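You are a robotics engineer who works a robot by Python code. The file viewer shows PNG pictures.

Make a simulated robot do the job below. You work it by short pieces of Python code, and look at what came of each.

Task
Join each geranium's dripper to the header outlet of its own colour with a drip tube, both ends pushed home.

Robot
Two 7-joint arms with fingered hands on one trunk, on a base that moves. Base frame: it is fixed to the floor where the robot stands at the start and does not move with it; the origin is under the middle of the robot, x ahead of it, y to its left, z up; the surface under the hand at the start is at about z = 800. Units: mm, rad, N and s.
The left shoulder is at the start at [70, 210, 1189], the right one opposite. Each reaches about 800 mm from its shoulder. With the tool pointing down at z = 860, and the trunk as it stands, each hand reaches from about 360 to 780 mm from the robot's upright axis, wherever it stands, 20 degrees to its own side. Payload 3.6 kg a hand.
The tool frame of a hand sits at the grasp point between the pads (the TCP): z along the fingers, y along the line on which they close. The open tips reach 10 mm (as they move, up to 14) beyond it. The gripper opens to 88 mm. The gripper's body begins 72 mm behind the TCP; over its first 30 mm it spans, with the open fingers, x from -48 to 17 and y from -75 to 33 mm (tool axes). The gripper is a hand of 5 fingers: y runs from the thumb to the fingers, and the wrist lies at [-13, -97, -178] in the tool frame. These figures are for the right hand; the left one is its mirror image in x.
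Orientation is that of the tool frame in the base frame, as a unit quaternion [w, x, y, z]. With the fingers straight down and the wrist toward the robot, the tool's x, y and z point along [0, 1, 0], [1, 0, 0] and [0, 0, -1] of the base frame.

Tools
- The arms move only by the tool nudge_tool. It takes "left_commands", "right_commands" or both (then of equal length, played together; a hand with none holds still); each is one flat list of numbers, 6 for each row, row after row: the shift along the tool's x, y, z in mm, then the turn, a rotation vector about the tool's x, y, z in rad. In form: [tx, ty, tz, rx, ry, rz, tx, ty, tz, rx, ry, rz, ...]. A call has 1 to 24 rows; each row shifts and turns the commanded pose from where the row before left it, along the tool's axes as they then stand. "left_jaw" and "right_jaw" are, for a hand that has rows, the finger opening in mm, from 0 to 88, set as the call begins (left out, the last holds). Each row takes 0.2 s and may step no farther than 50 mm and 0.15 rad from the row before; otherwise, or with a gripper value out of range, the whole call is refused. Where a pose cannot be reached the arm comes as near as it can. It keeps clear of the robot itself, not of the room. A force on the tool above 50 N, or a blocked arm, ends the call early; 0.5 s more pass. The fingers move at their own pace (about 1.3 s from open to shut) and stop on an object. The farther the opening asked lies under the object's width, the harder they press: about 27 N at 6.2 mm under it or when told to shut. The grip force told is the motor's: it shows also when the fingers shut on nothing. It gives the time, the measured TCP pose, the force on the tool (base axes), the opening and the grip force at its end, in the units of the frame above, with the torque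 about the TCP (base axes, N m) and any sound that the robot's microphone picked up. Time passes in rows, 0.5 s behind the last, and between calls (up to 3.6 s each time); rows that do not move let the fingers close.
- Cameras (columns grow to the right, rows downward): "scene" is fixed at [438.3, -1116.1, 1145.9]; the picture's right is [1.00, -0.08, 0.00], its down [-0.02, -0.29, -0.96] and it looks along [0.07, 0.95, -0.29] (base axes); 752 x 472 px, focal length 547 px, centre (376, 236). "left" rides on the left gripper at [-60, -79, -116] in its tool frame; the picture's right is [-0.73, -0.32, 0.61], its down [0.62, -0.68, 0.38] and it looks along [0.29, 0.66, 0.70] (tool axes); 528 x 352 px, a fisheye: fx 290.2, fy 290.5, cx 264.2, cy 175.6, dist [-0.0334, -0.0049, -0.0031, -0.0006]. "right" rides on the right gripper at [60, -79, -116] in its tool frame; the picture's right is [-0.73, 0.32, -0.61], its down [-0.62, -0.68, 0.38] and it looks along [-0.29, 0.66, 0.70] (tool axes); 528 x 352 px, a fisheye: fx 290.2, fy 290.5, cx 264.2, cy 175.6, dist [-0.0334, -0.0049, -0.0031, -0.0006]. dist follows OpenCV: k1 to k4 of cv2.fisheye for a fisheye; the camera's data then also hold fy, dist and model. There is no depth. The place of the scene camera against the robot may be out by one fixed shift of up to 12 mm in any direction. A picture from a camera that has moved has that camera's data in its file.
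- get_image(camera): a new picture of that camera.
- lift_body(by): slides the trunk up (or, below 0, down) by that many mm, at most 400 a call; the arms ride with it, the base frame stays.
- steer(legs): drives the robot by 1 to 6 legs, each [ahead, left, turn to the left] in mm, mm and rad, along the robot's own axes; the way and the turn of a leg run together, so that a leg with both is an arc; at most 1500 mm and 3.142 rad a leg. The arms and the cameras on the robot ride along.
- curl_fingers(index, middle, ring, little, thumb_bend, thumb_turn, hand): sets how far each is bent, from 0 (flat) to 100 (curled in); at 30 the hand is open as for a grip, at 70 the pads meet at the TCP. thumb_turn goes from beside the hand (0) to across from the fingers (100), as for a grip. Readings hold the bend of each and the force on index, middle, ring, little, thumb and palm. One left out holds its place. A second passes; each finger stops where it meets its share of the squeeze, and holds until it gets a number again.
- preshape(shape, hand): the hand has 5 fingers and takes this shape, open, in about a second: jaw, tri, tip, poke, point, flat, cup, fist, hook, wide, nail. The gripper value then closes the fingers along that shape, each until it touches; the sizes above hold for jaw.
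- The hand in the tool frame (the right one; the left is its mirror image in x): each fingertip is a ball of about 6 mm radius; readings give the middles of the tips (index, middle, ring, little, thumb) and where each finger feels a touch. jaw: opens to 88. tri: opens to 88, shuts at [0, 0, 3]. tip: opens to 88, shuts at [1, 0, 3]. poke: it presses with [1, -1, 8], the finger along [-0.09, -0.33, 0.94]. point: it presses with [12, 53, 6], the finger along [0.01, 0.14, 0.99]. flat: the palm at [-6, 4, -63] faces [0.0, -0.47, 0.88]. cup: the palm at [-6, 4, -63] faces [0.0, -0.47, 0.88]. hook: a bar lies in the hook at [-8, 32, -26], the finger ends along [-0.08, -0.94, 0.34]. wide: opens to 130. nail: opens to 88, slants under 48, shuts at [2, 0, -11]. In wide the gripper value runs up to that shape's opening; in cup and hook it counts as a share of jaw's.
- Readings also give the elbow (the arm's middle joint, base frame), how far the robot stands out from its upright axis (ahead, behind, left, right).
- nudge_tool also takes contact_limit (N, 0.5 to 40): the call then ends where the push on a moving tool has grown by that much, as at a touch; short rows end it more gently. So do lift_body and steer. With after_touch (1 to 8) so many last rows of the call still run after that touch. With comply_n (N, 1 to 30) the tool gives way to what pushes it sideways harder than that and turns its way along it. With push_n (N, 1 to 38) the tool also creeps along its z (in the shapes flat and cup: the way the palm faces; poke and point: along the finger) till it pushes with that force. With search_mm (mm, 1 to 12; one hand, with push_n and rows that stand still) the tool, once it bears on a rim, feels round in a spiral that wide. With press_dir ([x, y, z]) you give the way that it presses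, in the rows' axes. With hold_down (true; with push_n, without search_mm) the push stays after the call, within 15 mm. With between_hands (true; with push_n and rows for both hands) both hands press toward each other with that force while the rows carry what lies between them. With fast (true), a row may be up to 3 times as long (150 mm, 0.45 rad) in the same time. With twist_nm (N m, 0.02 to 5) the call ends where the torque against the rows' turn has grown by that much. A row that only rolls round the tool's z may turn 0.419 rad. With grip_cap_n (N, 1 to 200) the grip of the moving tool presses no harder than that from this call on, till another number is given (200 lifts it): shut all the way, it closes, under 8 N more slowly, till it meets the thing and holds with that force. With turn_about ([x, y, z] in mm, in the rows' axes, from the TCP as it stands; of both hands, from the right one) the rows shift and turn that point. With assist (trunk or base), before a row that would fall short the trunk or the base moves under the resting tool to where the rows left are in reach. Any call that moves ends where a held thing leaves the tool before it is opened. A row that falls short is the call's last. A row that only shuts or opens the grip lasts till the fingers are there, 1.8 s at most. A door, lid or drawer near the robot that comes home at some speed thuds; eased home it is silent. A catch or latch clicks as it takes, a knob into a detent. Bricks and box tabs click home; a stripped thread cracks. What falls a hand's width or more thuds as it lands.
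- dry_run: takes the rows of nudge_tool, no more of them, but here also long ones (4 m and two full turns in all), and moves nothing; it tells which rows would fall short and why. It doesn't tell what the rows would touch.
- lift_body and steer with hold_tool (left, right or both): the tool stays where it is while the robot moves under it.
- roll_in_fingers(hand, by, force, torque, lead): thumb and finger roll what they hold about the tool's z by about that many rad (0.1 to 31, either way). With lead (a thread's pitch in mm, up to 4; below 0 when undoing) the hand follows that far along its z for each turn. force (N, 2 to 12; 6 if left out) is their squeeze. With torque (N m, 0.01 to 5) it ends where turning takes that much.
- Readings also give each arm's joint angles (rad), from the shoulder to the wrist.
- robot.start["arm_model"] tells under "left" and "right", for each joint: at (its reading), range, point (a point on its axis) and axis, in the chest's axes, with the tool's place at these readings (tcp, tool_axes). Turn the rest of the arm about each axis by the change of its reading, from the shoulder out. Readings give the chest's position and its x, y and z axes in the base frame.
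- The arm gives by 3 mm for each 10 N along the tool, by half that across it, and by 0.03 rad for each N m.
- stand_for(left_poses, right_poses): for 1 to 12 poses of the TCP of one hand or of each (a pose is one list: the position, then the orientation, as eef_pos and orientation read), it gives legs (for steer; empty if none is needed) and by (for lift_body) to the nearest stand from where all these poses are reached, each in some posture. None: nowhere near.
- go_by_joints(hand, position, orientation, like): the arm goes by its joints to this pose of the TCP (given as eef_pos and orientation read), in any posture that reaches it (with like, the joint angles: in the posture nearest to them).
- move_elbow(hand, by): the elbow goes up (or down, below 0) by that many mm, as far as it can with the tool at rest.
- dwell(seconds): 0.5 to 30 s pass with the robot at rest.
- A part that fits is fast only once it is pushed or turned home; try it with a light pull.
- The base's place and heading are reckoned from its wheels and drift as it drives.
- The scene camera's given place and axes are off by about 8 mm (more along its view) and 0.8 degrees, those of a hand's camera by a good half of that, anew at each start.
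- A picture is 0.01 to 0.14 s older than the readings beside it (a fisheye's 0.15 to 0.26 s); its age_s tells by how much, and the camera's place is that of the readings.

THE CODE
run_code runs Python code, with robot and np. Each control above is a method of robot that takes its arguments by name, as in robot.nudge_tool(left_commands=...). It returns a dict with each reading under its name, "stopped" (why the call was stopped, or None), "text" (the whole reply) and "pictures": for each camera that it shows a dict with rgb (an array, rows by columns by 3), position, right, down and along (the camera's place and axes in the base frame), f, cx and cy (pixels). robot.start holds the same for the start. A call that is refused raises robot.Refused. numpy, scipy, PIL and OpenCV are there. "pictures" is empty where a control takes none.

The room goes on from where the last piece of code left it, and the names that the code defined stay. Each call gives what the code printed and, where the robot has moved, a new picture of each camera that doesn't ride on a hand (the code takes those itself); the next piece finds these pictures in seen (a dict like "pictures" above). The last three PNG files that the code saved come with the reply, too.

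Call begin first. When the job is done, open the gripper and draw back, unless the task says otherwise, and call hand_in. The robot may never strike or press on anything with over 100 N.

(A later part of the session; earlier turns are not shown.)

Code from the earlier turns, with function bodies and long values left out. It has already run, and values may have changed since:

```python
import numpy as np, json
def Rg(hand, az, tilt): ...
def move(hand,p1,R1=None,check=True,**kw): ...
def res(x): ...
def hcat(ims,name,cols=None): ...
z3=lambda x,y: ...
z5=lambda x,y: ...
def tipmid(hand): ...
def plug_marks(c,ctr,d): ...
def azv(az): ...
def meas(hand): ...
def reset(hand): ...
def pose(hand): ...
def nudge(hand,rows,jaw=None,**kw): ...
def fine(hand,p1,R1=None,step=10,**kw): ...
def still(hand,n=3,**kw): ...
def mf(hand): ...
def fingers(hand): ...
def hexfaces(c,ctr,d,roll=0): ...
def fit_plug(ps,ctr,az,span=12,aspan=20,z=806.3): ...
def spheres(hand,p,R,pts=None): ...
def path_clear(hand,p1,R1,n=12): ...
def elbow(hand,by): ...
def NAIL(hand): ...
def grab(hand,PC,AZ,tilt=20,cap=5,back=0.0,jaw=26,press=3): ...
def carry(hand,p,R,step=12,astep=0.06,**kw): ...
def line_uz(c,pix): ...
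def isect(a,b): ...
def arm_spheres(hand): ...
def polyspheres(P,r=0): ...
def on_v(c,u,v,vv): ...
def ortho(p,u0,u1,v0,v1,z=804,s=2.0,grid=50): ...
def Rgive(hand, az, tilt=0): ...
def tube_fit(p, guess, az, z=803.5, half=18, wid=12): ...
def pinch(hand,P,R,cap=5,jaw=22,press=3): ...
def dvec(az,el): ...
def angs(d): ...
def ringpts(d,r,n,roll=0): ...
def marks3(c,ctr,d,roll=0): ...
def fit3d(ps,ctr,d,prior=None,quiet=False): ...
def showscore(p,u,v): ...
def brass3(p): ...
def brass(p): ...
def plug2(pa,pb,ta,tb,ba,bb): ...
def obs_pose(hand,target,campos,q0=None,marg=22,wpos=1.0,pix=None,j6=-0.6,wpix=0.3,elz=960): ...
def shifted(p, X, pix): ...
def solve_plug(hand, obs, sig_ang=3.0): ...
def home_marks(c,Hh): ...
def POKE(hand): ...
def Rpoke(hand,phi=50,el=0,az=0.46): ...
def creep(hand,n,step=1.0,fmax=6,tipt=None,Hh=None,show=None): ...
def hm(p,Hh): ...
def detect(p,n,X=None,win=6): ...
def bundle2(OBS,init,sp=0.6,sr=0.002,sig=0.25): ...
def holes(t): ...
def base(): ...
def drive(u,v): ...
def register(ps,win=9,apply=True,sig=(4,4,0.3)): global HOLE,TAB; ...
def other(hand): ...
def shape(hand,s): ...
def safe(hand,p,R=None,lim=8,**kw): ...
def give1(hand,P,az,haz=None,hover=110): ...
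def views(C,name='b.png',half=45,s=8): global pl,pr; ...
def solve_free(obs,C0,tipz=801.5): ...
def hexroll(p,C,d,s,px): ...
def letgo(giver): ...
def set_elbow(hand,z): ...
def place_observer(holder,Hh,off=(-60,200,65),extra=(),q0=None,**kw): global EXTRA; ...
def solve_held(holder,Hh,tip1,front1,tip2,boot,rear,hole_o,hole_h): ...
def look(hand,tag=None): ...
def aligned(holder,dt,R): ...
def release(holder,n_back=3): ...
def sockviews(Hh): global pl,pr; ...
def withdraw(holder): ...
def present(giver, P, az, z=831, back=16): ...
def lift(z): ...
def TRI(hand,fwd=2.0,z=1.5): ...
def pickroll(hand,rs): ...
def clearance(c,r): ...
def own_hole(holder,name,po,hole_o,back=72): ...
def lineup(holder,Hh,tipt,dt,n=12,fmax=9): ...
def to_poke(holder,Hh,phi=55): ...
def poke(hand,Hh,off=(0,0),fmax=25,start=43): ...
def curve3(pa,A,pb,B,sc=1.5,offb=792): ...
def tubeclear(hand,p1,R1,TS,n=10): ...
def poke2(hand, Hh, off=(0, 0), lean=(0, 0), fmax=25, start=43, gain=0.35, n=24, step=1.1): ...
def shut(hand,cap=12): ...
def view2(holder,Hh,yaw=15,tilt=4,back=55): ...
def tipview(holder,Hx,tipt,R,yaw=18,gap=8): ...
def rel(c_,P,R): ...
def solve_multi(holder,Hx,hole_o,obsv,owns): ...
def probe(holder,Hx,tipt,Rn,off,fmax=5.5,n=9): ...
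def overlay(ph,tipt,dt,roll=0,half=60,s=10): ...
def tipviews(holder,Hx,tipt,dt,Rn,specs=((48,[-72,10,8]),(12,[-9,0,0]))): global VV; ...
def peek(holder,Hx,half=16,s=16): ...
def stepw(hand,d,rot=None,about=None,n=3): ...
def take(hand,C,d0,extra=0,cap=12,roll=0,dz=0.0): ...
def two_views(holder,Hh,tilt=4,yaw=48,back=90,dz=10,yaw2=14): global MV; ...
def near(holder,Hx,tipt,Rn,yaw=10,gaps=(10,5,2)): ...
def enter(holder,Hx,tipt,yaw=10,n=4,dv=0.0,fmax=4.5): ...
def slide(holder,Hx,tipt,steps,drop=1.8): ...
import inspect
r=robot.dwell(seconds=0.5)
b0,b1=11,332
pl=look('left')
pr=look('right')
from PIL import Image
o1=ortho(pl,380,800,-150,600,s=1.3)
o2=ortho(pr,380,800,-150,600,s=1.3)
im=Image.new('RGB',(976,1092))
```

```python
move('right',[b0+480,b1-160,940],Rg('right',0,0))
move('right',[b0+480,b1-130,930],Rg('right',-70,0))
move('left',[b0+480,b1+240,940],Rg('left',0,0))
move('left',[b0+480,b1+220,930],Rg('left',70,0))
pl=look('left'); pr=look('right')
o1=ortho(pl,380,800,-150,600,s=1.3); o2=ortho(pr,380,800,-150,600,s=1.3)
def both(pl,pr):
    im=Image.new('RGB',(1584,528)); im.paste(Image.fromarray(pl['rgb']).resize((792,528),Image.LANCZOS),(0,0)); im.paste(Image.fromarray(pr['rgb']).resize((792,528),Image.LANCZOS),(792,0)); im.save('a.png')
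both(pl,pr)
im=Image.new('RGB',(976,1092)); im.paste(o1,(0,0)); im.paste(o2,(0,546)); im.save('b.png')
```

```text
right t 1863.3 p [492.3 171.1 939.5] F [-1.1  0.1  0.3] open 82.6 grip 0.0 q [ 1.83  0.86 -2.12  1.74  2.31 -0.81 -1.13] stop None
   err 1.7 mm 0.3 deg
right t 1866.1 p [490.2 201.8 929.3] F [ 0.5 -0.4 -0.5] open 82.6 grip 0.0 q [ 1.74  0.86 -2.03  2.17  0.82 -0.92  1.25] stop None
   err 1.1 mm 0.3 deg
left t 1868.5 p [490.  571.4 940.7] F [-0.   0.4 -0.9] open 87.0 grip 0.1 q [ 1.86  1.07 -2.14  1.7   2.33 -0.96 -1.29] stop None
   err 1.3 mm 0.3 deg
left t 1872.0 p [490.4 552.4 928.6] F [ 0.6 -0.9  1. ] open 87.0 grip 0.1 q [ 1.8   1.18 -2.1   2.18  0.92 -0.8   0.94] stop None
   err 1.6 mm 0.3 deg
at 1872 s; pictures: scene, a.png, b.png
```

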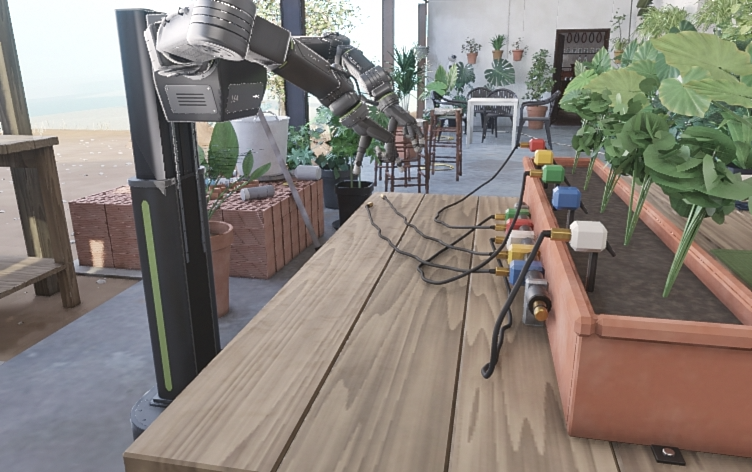

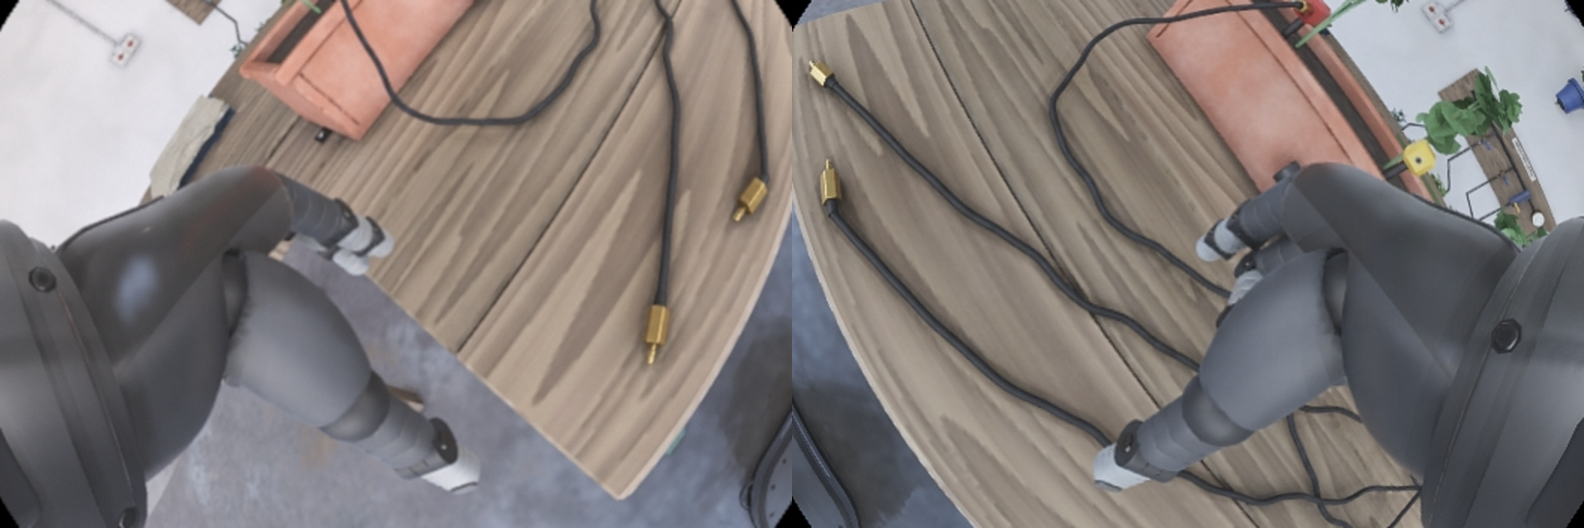

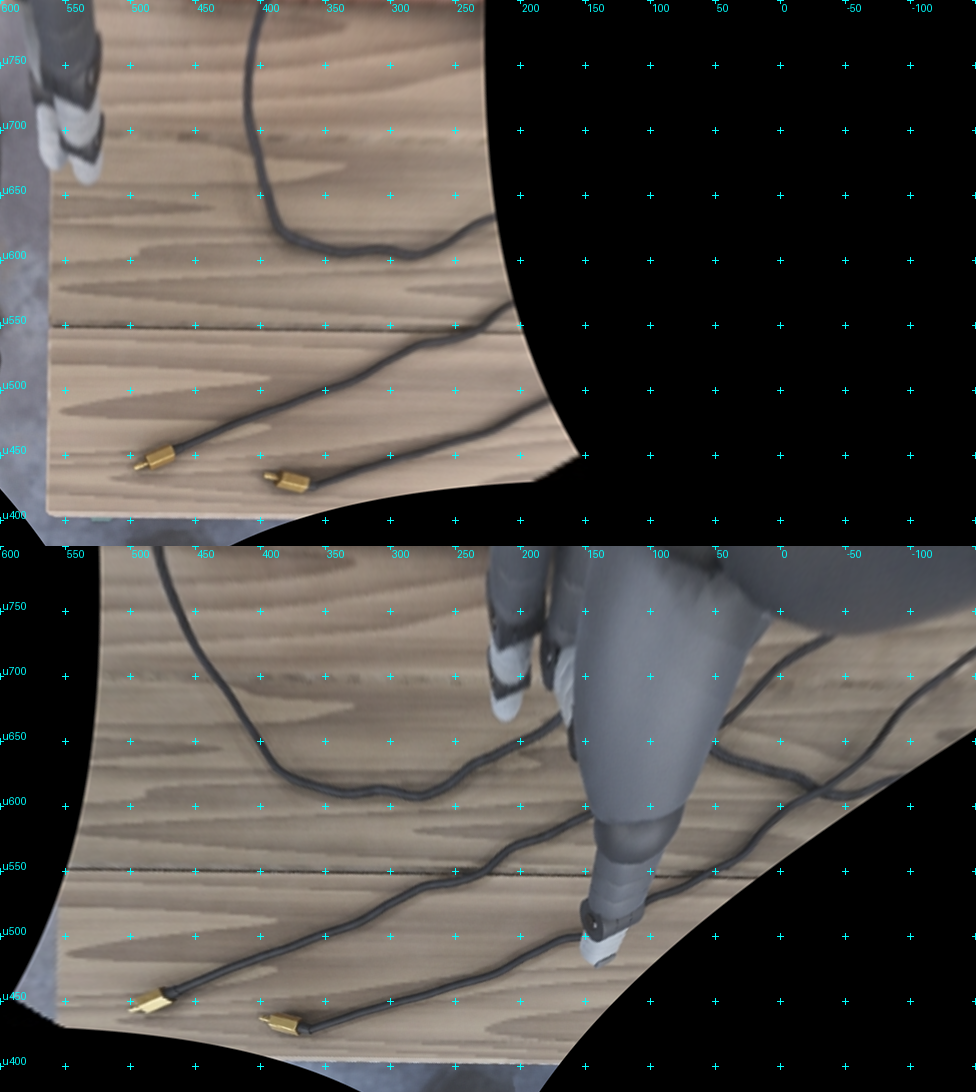

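```python
drive(-40,300)
b0,b1=-40,300
move('right',[470,190,930],Rg('right',-70,0))
move('left',[460,500,930],Rg('left',70,0))
pl=look('left'); pr=look('right')
o1=ortho(pl,380,620,100,560,s=2.2); o2=ortho(pr,380,620,100,560,s=2.2)
both(pl,pr)
im=Image.new('RGB',(o1.size[0],o1.size[1]*2)); im.paste(o1,(0,0)); im.paste(o2,(0,o1.size[1])); im.save('b.png')
```

```text
base [-40.5 301.5] 0.004 None
right t 1875.3 p [470.3 188.8 929.1] F [-0.4 -0.  -0.3] open 82.6 grip 0.0 q [ 1.74  0.78 -2.03  2.05  0.87 -0.89  1.24] stop None
   err 1.5 mm 0.1 deg
left t 1876.2 p [459.8 499.7 930.6] F [0.7 0.1 0.1] open 87.0 grip 0.0 q [ 1.78  1.05 -2.06  2.09  0.94 -0.8   0.99] stop None
   err 0.7 mm 0.1 deg
at 1876 s; pictures: scene, a.png, b.png
```

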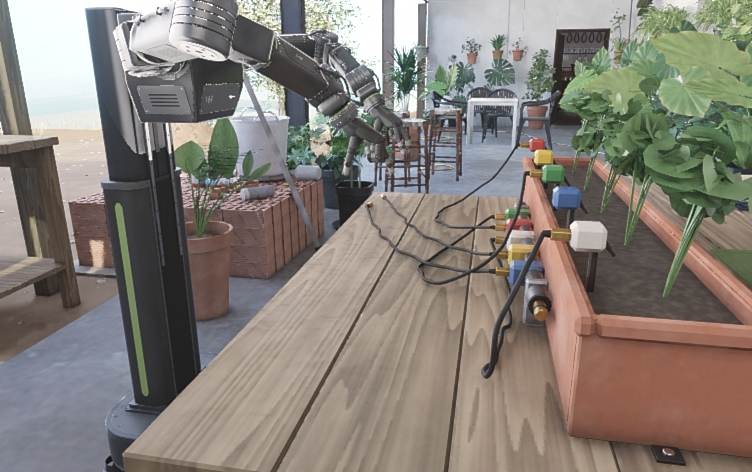

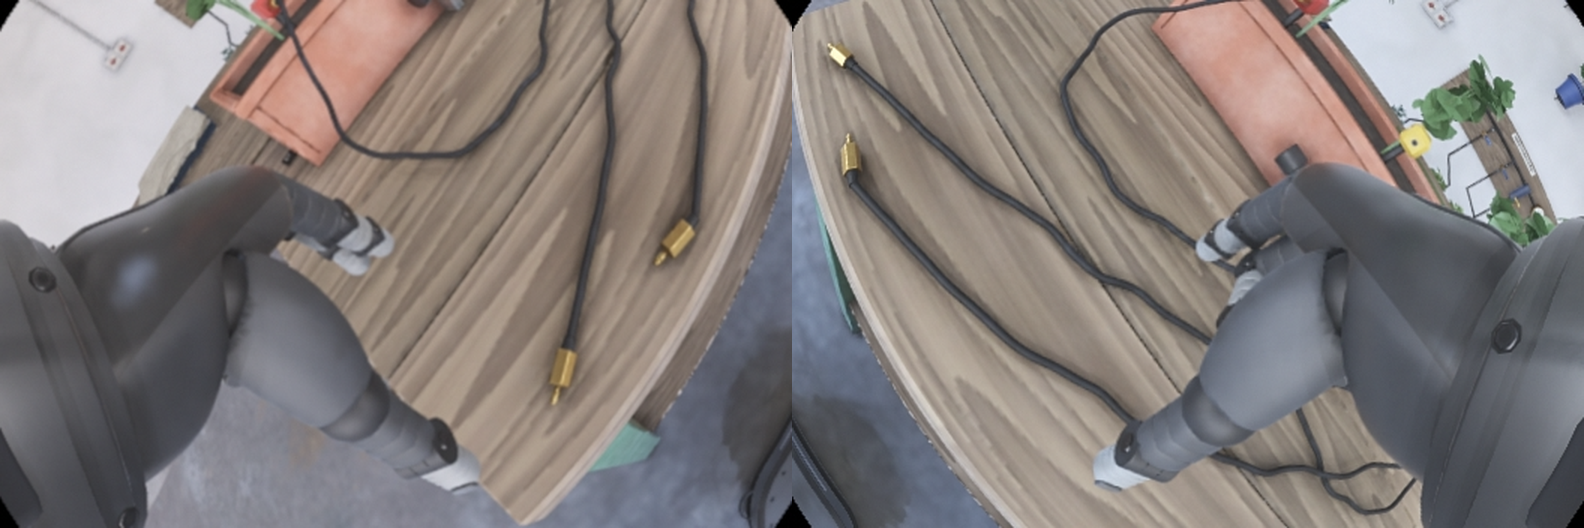

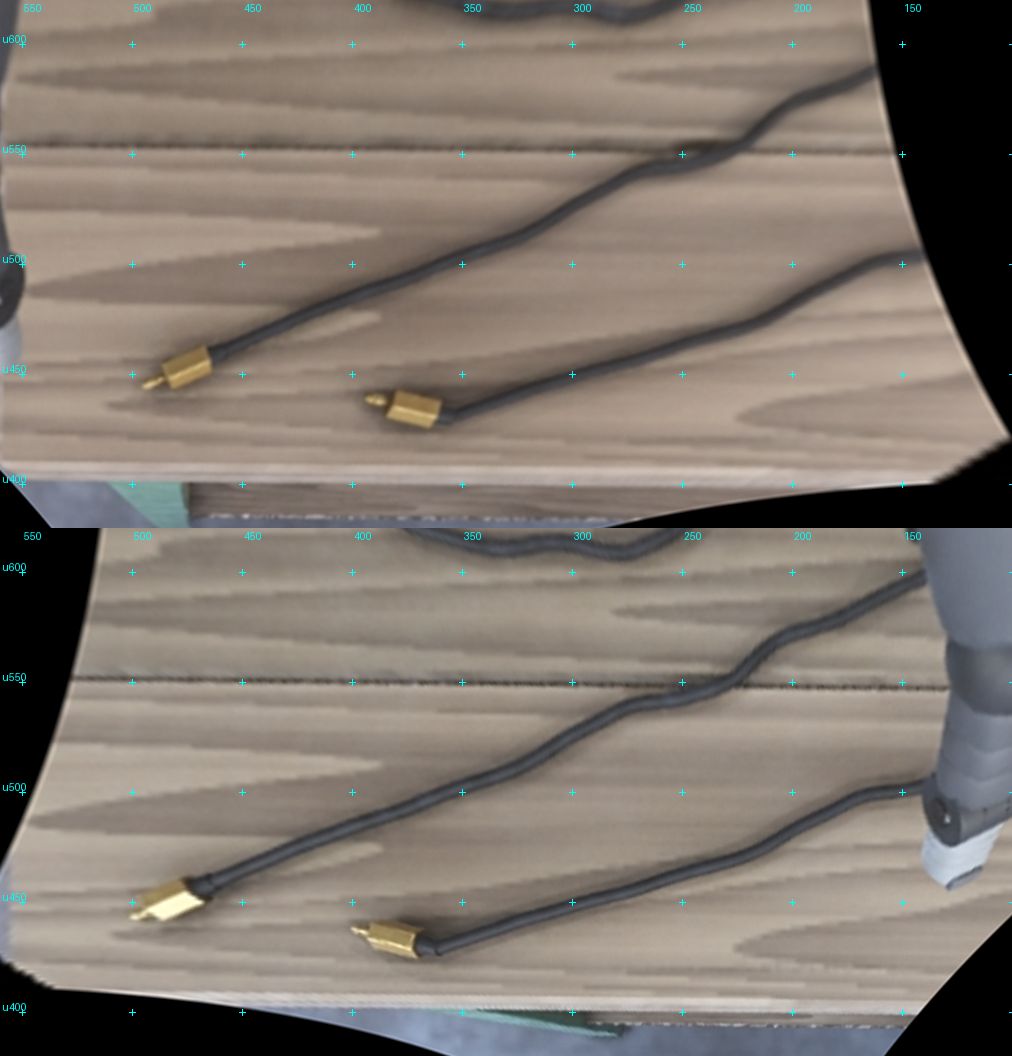

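```python
move('left',[460,560,950],Rg('left',70,0))
give1('right',[459.5,266],107)
```

```text
left t 1877.4 p [460.2 560.  949.2] F [ 0.1 -0.1  0.2] open 87.0 grip 0.0 q [ 1.84  1.22 -2.07  2.06  1.12 -0.76  0.7 ] stop None
   err 0.8 mm 0.1 deg
tube [454.5 274.9 803.5] az 106.2 rms 0.13
touch [ 0.8 -1.6 -1.9] True
shut [ 0.5 -2.2 -2.9] None [ 0.24 -0.58  2.87]
  tips [4.6, 4.9, -9.8] [1.8, -10.4, -10.6] ff [2.1, 0.1, 0.1, 0.0, 0.1, 0.0] open 1.1 grip 5.0
   [[5.7, 5.2, -4.9], None, None, None, None]
right t 1891.3 p [458.6 261.  817.9] F [0.1 0.8 0. ] open 0.0 grip 4.5 q [ 1.45  0.5  -2.03  1.86  0.56 -0.97  1.54] stop None
at 1891 s; pictures: scene
```

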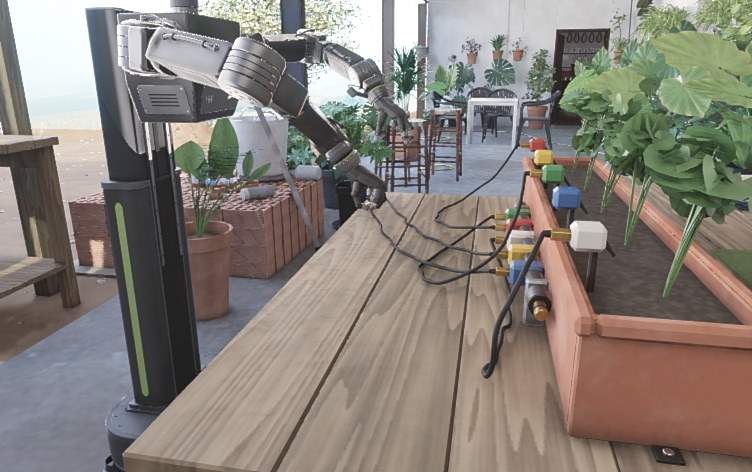

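```python
C=present('right',[468,266],106,z=835,back=20)
print(C)
```

```text
tips [4.6, 4.9, -9.8] [1.8, -10.4, -10.6] ff [0.0, 0.1, 0.0, 0.1, 0.0, 0.0] open 0.0 grip 5.1
left t 1897.7 p [427.8 404.6 865.4] F [-0.1 -0.3  0.4] open 28.1 grip 0.1 q [ 1.2   0.95 -1.82  2.19  0.16 -0.92  2.27] stop None
   err 1.8 mm 0.2 deg
[437.129 373.661 815.   ]
at 1901 s; pictures: scene, a.png, b.png
```

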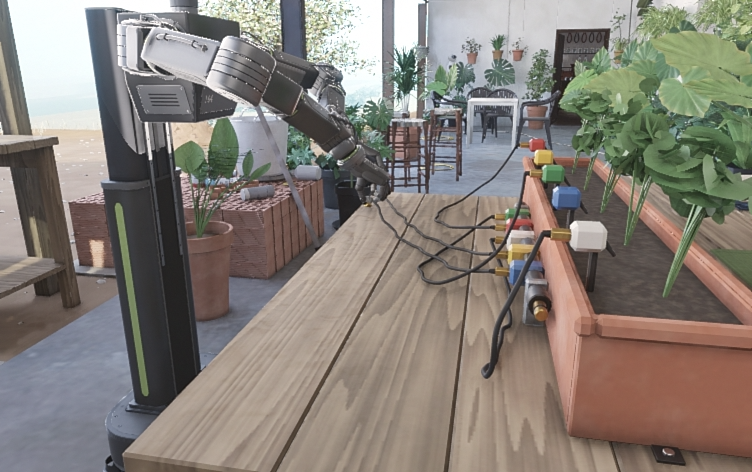

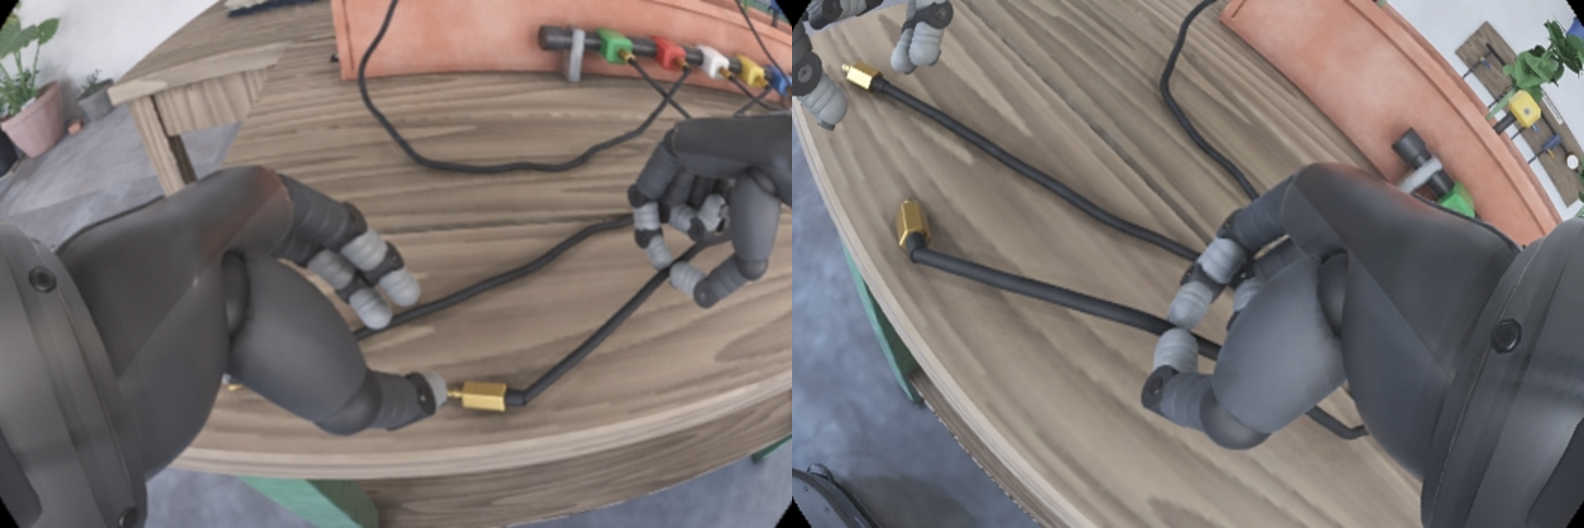

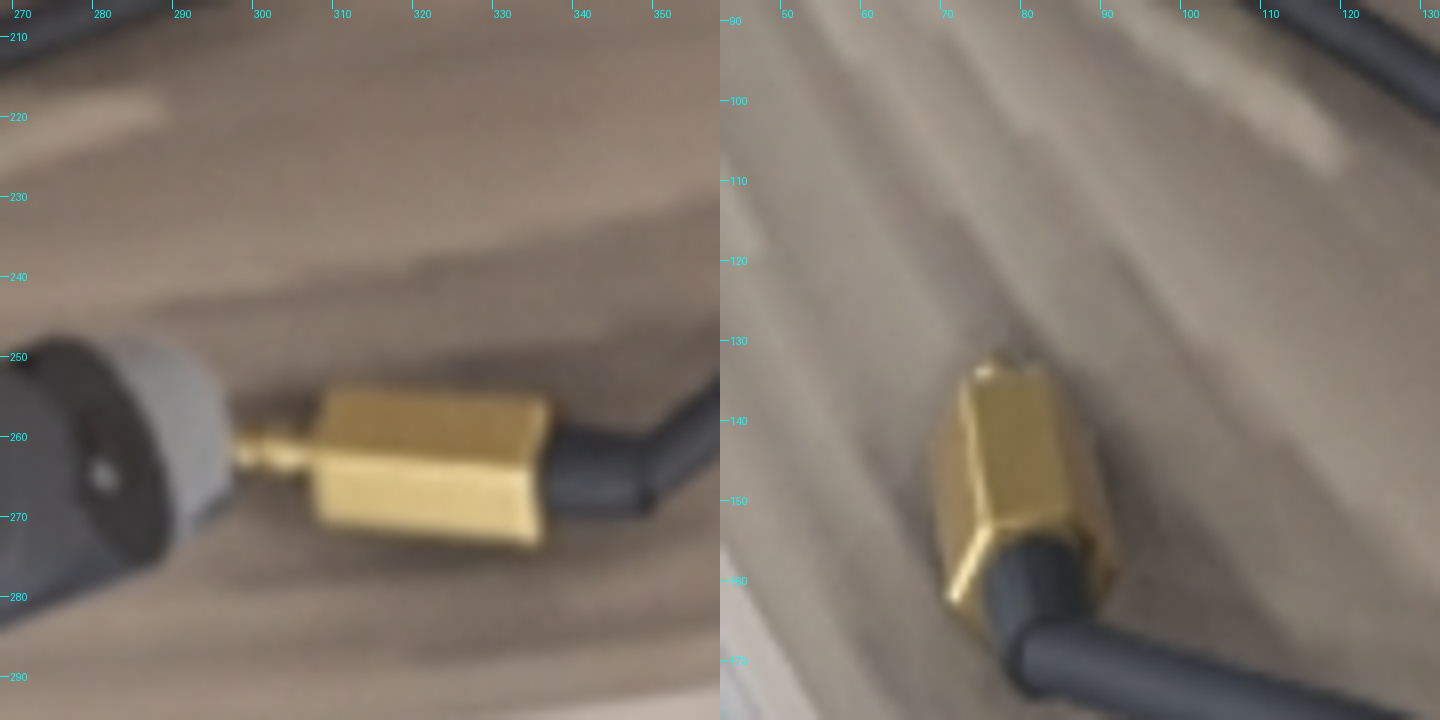

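```python
try:
    print(pl is MV) 
except Exception as e: print(e)
def cur():
    return look('left'),look('right')
pl,pr=cur()
C,d0=solve_free([(pl,-18.5,(349.8,265.2)),(pl,-10,(335,264.5)),(pl,10,(309,262.5)),(pr,21,(77,132.5)),(pr,-18.5,(82.3,167)),(pr,-10,(81,158))],C)
print(C,d0,pose('right')[0])
```

```text
False
C [427.8 368.7 811.6] az/el [ 66.  -24.1] res [-1.7  0.8  1.3  0.9  0.8  1.1  0.4 -0.3  0.9 -0.8  0.6 -0.2  1.1]
[427.85  368.676 811.649] [ 0.371  0.834 -0.408] [467.681 266.647 835.648]
at 1901 s; pictures: none, as the robot has not moved
```

```python
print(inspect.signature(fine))
p,R=pose('right')
dirv=np.array([np.cos(np.radians(106)),np.sin(np.radians(106)),0])
fine('right',p+[0,0,7]-8*dirv+[4,0,0],R)
robot.dwell(seconds=3)
res=views(C+[3,-6,4])
print(type(res))
```

```text
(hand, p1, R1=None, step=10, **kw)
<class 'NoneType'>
at 1905 s; pictures: scene, a.png, b.png
```

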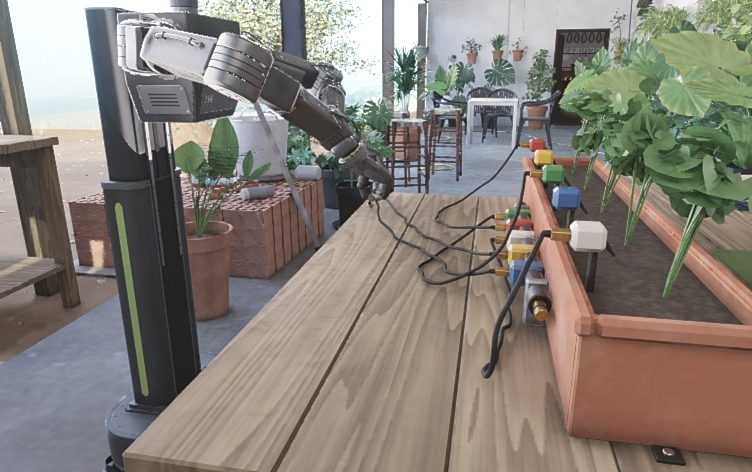

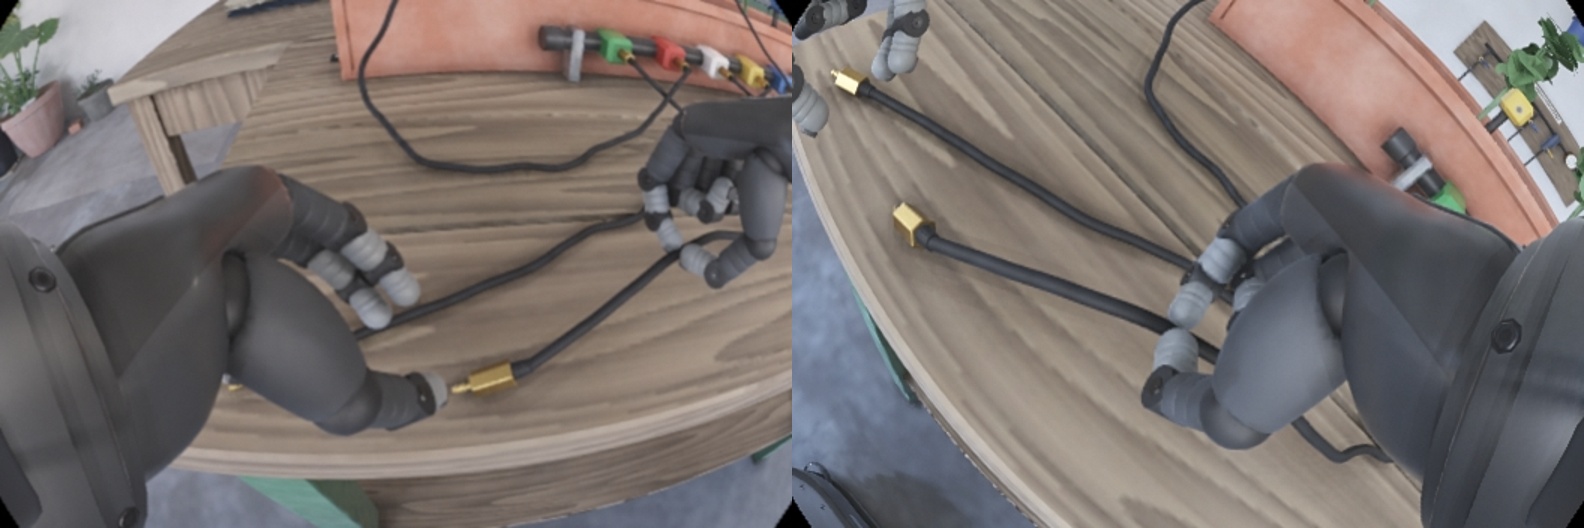

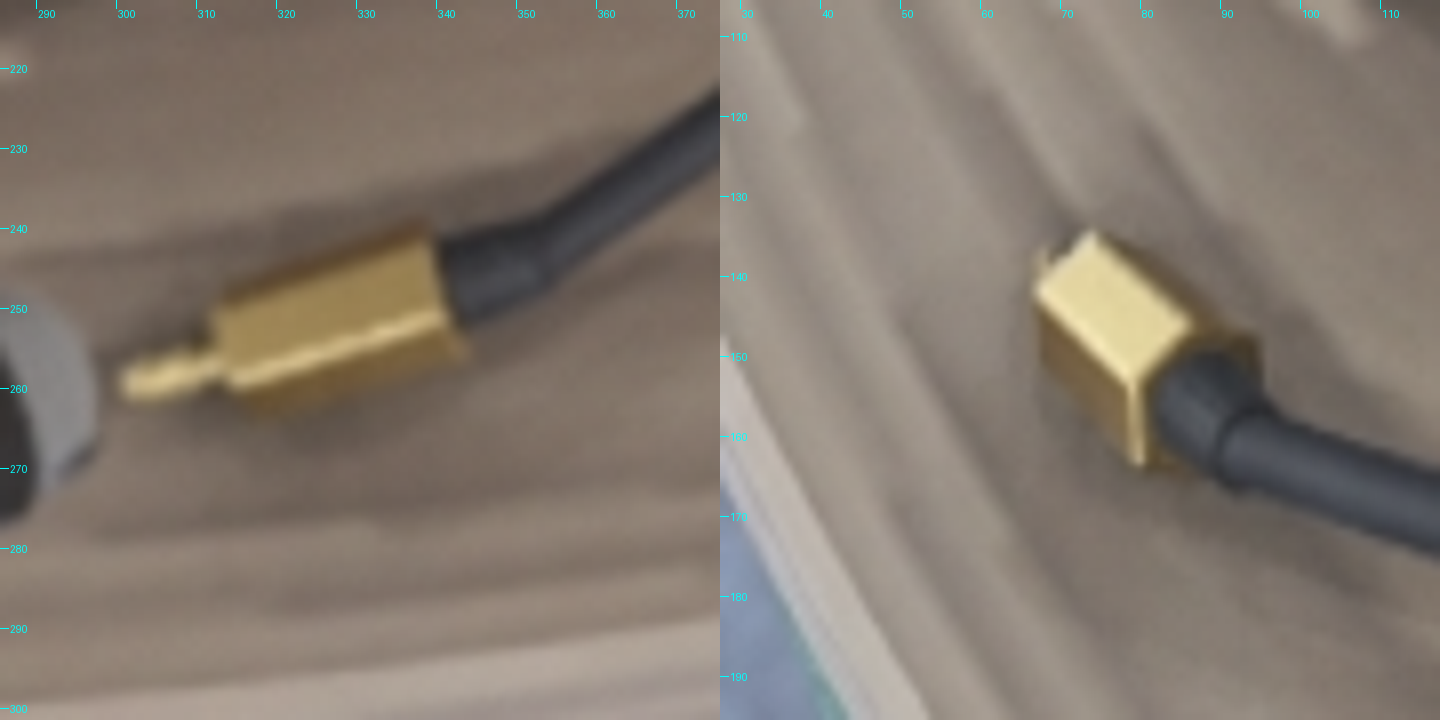

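```python
pl,pr=cur()
C,d0=solve_free([(pl,21,(300.7,259.8)),(pl,-18.5,(353,243.7)),(pl,-10,(341.3,247.2)),(pr,21,(67.3,137.3)),(pr,-18.5,(92,161)),(pr,-10,(86.8,155.5))],C)
rs=[hexroll(pl,C,d0,-10,(341,250.5)),hexroll(pr,C,d0,-10,(79.3,154)),hexroll(pr,C,d0,-10,(86.5,146)),hexroll(pr,C,d0,-10,(79.7,163.3))]
print(rs); rho=pickroll('left',rs); print(rho)
```

```text
C [436.8 363.6 811.7] az/el [ 88.8 -26.1] res [ 0.4  0.6 -0.2  0.6  0.1  0.9  0.7 -0.3  0.9 -0.3 -0.1 -0.6  0.7]
[(np.float64(50.0), np.float64(0.9)), (np.float64(38.0), np.float64(1.7)), (np.float64(42.0), np.float64(1.6)), (np.float64(0.0), np.float64(3.6))]
corner at -13, roll 17
12.0
at 1905 s; pictures: none, as the robot has not moved
```

```python
p,R=pose('right')
fine('right',p+[0,0,10],R)
robot.dwell(seconds=3)
views(C+[0,-2,3])
```

```text
at 1908 s; pictures: scene, a.png, b.png
```

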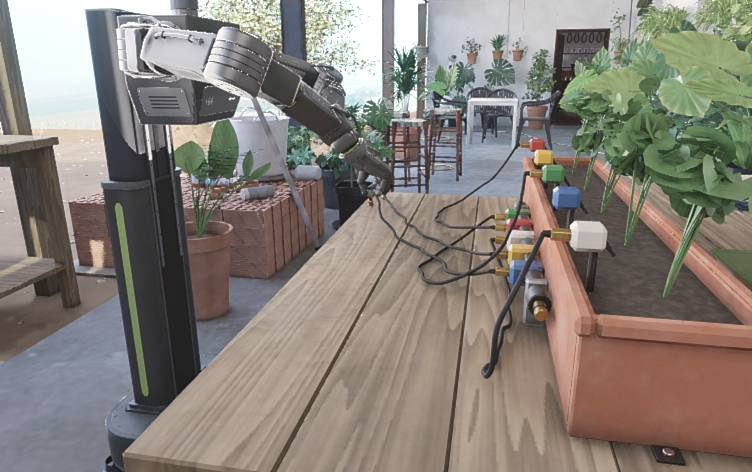

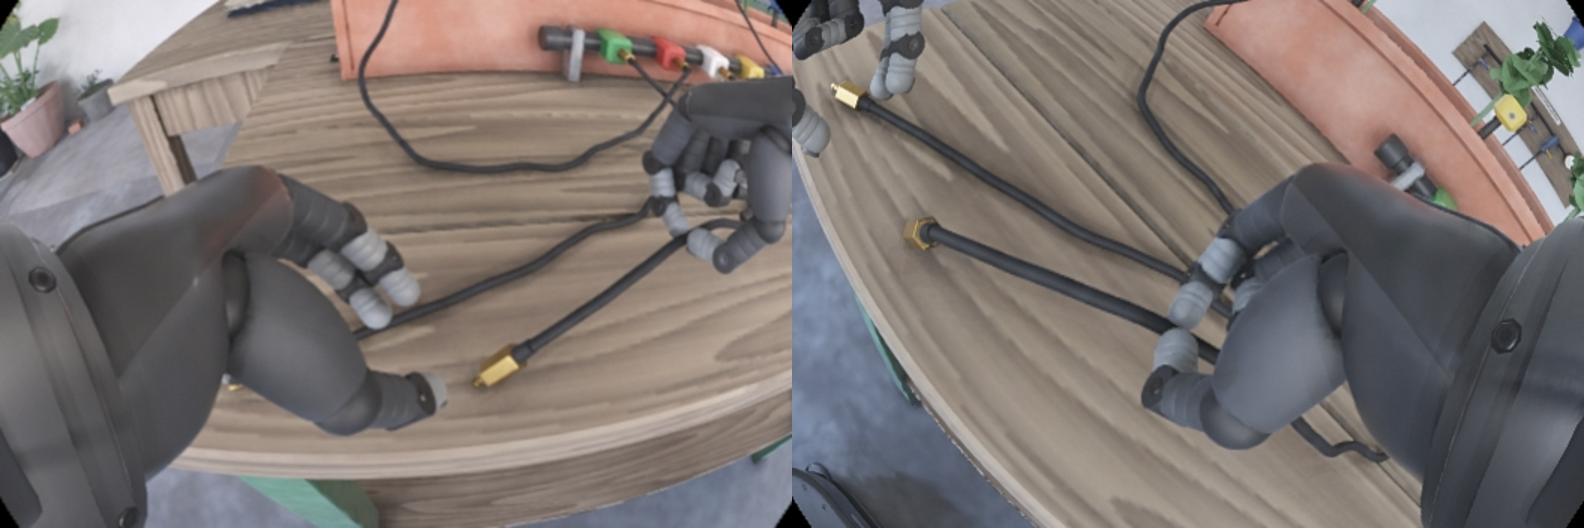

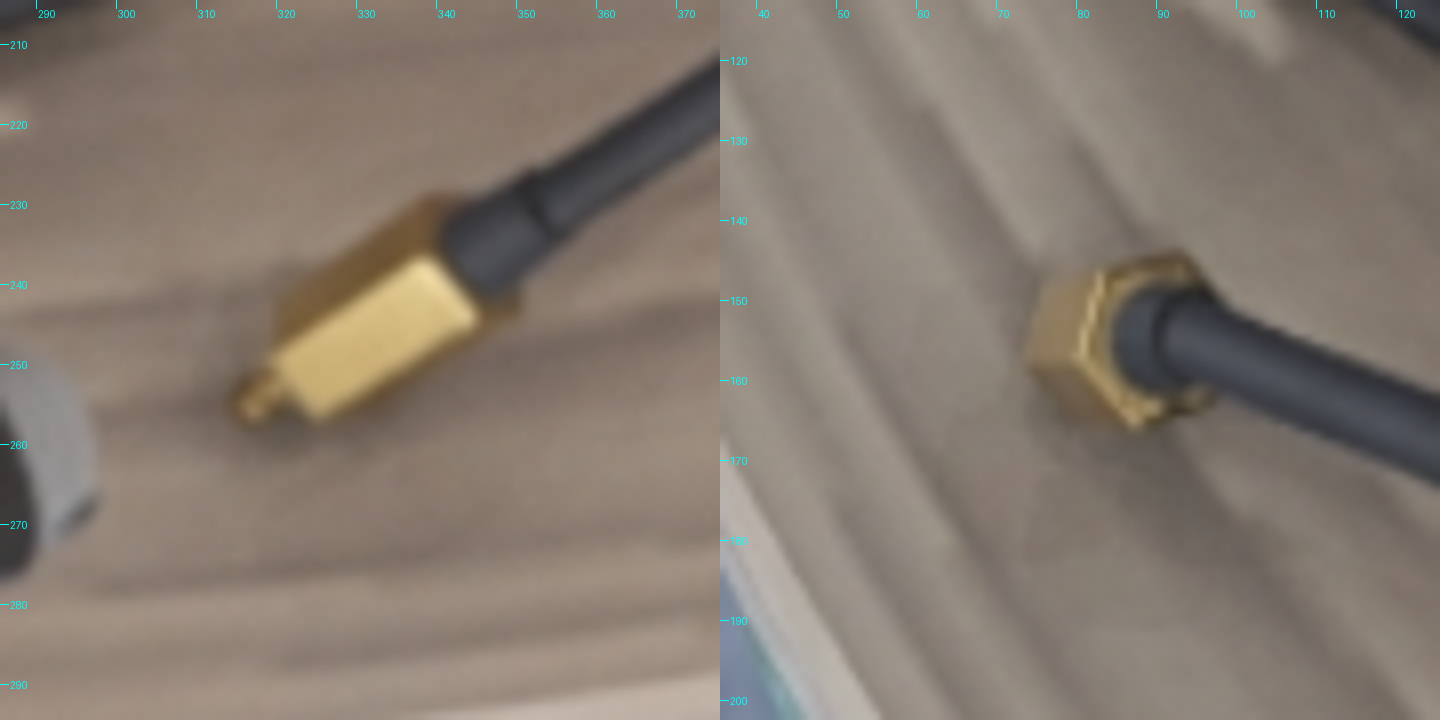

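```python
pl,pr=cur()
C,d0=solve_free([(pl,21,(316.7,255)),(pl,-18.5,(351.8,231.5)),(pl,-10,(344.3,236.5)),(pr,-18.5,(94.5,154.5)),(pr,-10,(89.8,155))],C)
rs=[hexroll(pl,C,d0,-10,(338.7,236.3)),hexroll(pl,C,d0,-10,(345.3,244.5)),hexroll(pr,C,d0,-10,(80.6,156.8)),hexroll(pr,C,d0,-10,(83.3,146.5)),hexroll(pr,C,d0,-10,(87.5,165.7))]
print(rs); rho=pickroll('left',rs); print(rho)
```

```text
C [440.  359.  817.8] az/el [ 83.7 -56.6] res [-0.4  0.1  1.   0.  -0.   0.7 -0.5 -0.6  0.9 -0.4 -0.8]
[(np.float64(16.0), np.float64(1.7)), (np.float64(4.0), np.float64(1.6)), (np.float64(12.0), np.float64(0.2)), (np.float64(6.0), np.float64(0.2)), (np.float64(0.0), np.float64(9.0))]
corner at 8, roll -22
-22.47876113081294
at 1908 s; pictures: none, as the robot has not moved
```

```python
p,R=pose('right')
fine('right',p+[0,-6,-4],R)
robot.dwell(seconds=3)
views(C+[0,-2,-1])
```

```text
at 1912 s; pictures: scene, a.png, b.png
```

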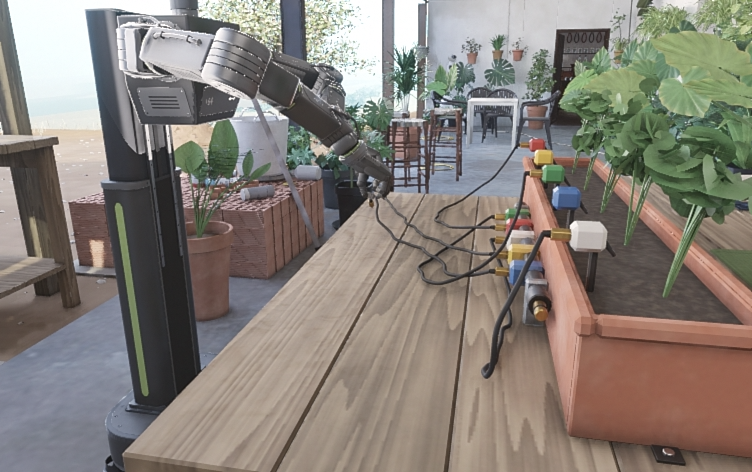

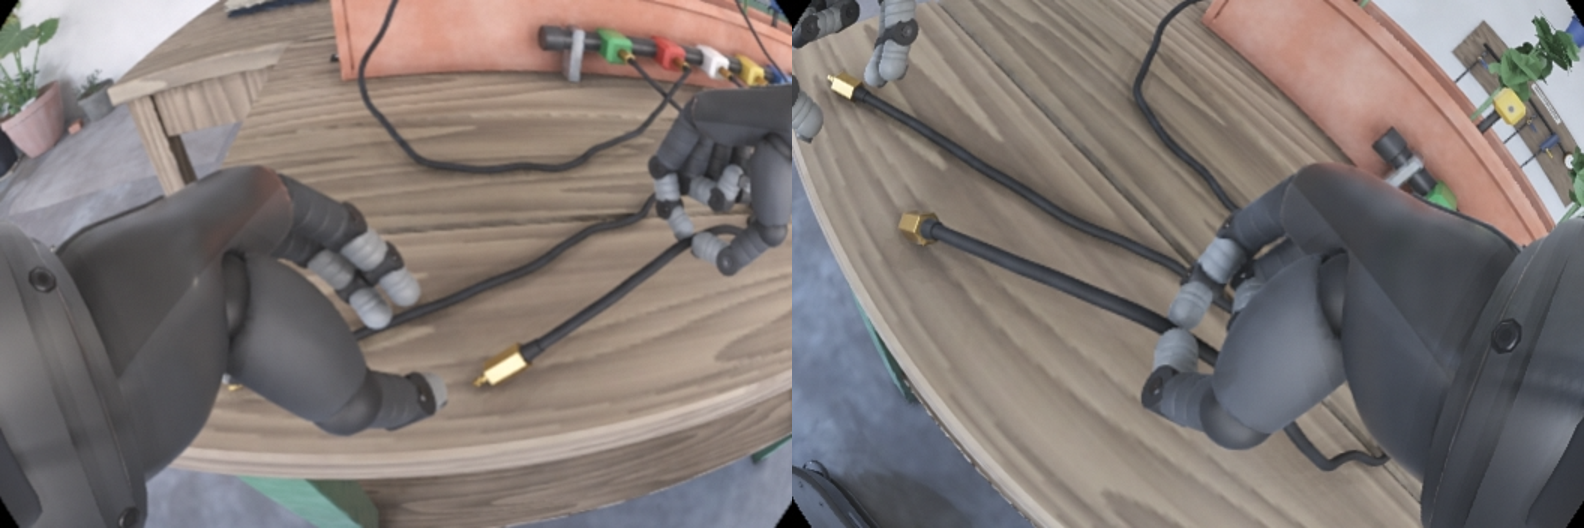

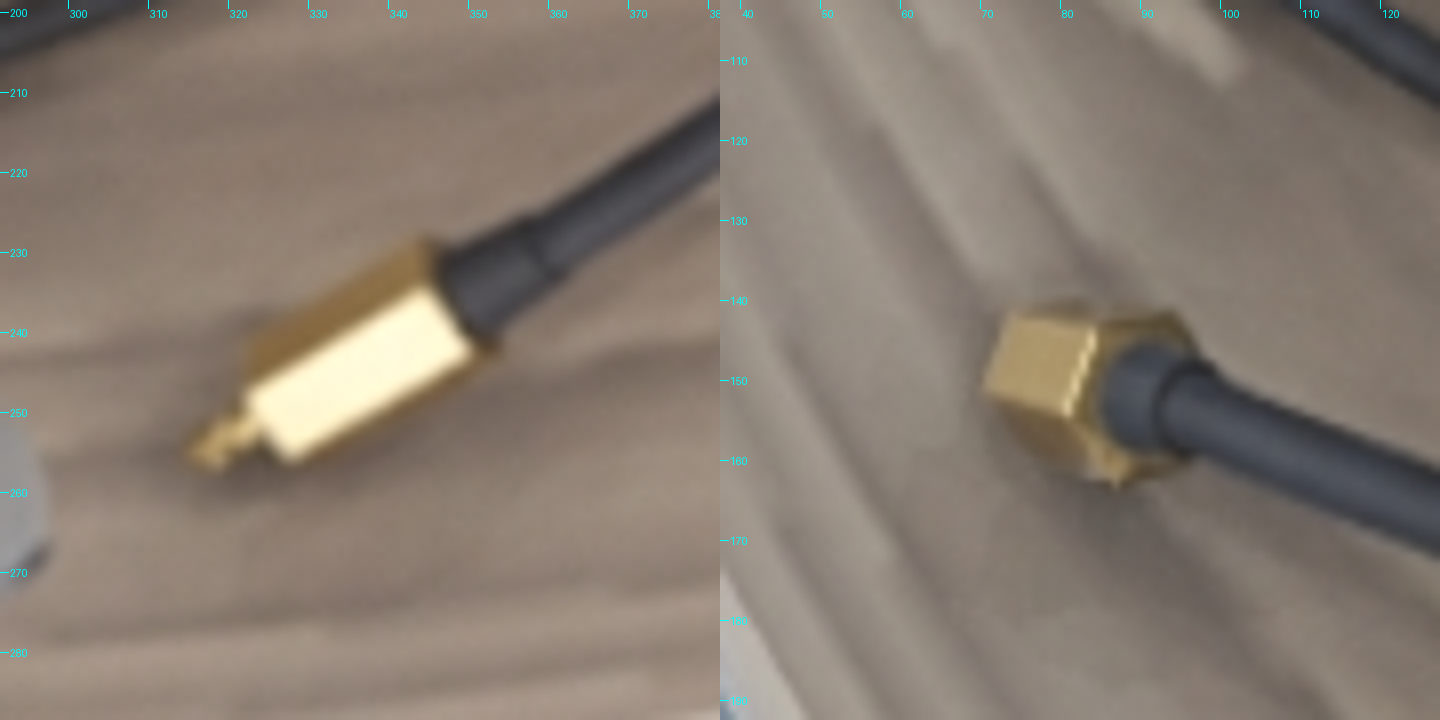

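```python
pl,pr=cur()
C,d0=solve_free([(pl,21,(316.5,255.3)),(pl,-18.5,(359.3,229.3)),(pl,-10,(349.3,235.3)),(pr,-18.5,(95.5,153.5)),(pr,-10,(89.6,152))],C)
rs=[hexroll(pl,C,d0,-10,(344.7,234.3)),hexroll(pl,C,d0,-10,(350.5,242.5)),hexroll(pr,C,d0,-10,(81,154)),hexroll(pr,C,d0,-10,(84.3,143)),hexroll(pr,C,d0,-10,(87.2,162.7))]
print(rs); rho=pickroll('left',rs); print(rho)
```

```text
C [441.  355.7 815.9] az/el [ 91.6 -44.3] res [-0.2  0.1  0.6  1.4  0.7  1.3  0.6 -1.1  1.1 -1.  -0.2]
[(np.float64(26.0), np.float64(0.2)), (np.float64(26.0), np.float64(1.1)), (np.float64(14.0), np.float64(0.2)), (np.float64(14.0), np.float64(0.3)), (np.float64(0.0), np.float64(8.0))]
corner at 17, roll -13
-12.927286551063219
at 1912 s; pictures: none, as the robot has not moved
```

```python
take('left',C,d0,extra=4,roll=rho,dz=0)
```

```text
left t 1915.6 p [440.8 355.1 818.6] F [-0.3 -0.6 -0.6] open 28.1 grip 0.0 q [ 1.    0.81 -1.77  2.   -0.26 -0.81  2.42] stop None
  tips [-6.0, 9.3, 3.6] [-0.5, -10.9, 2.0] ff [3.2, 5.5, 0.1, 0.0, 8.2, 0.0] open 6.5 grip 8.3
[7.7, 8.0, 3.5] [[-6.2, 7.4, 2.8], [7.3, 4.3, 2.5], None, None, [-0.1, -6.3, 3.0]]
  tips [-6.0, 9.3, 3.6] [-0.7, -11.1, 2.4] ff [2.8, 6.2, 0.0, 0.0, 8.7, 0.0] open 6.2 grip 8.1
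[[-4.4, 6.2, 2.9], [6.6, 4.2, 3.1], None, None, [0.9, -7.9, 3.2]]
at 1920 s; pictures: scene
```

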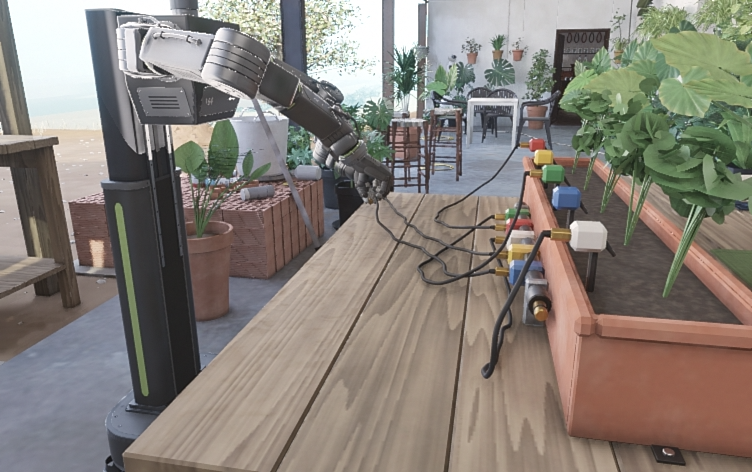

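```python
views(C)
```

```text
at 1920 s; pictures: a.png, b.png
```

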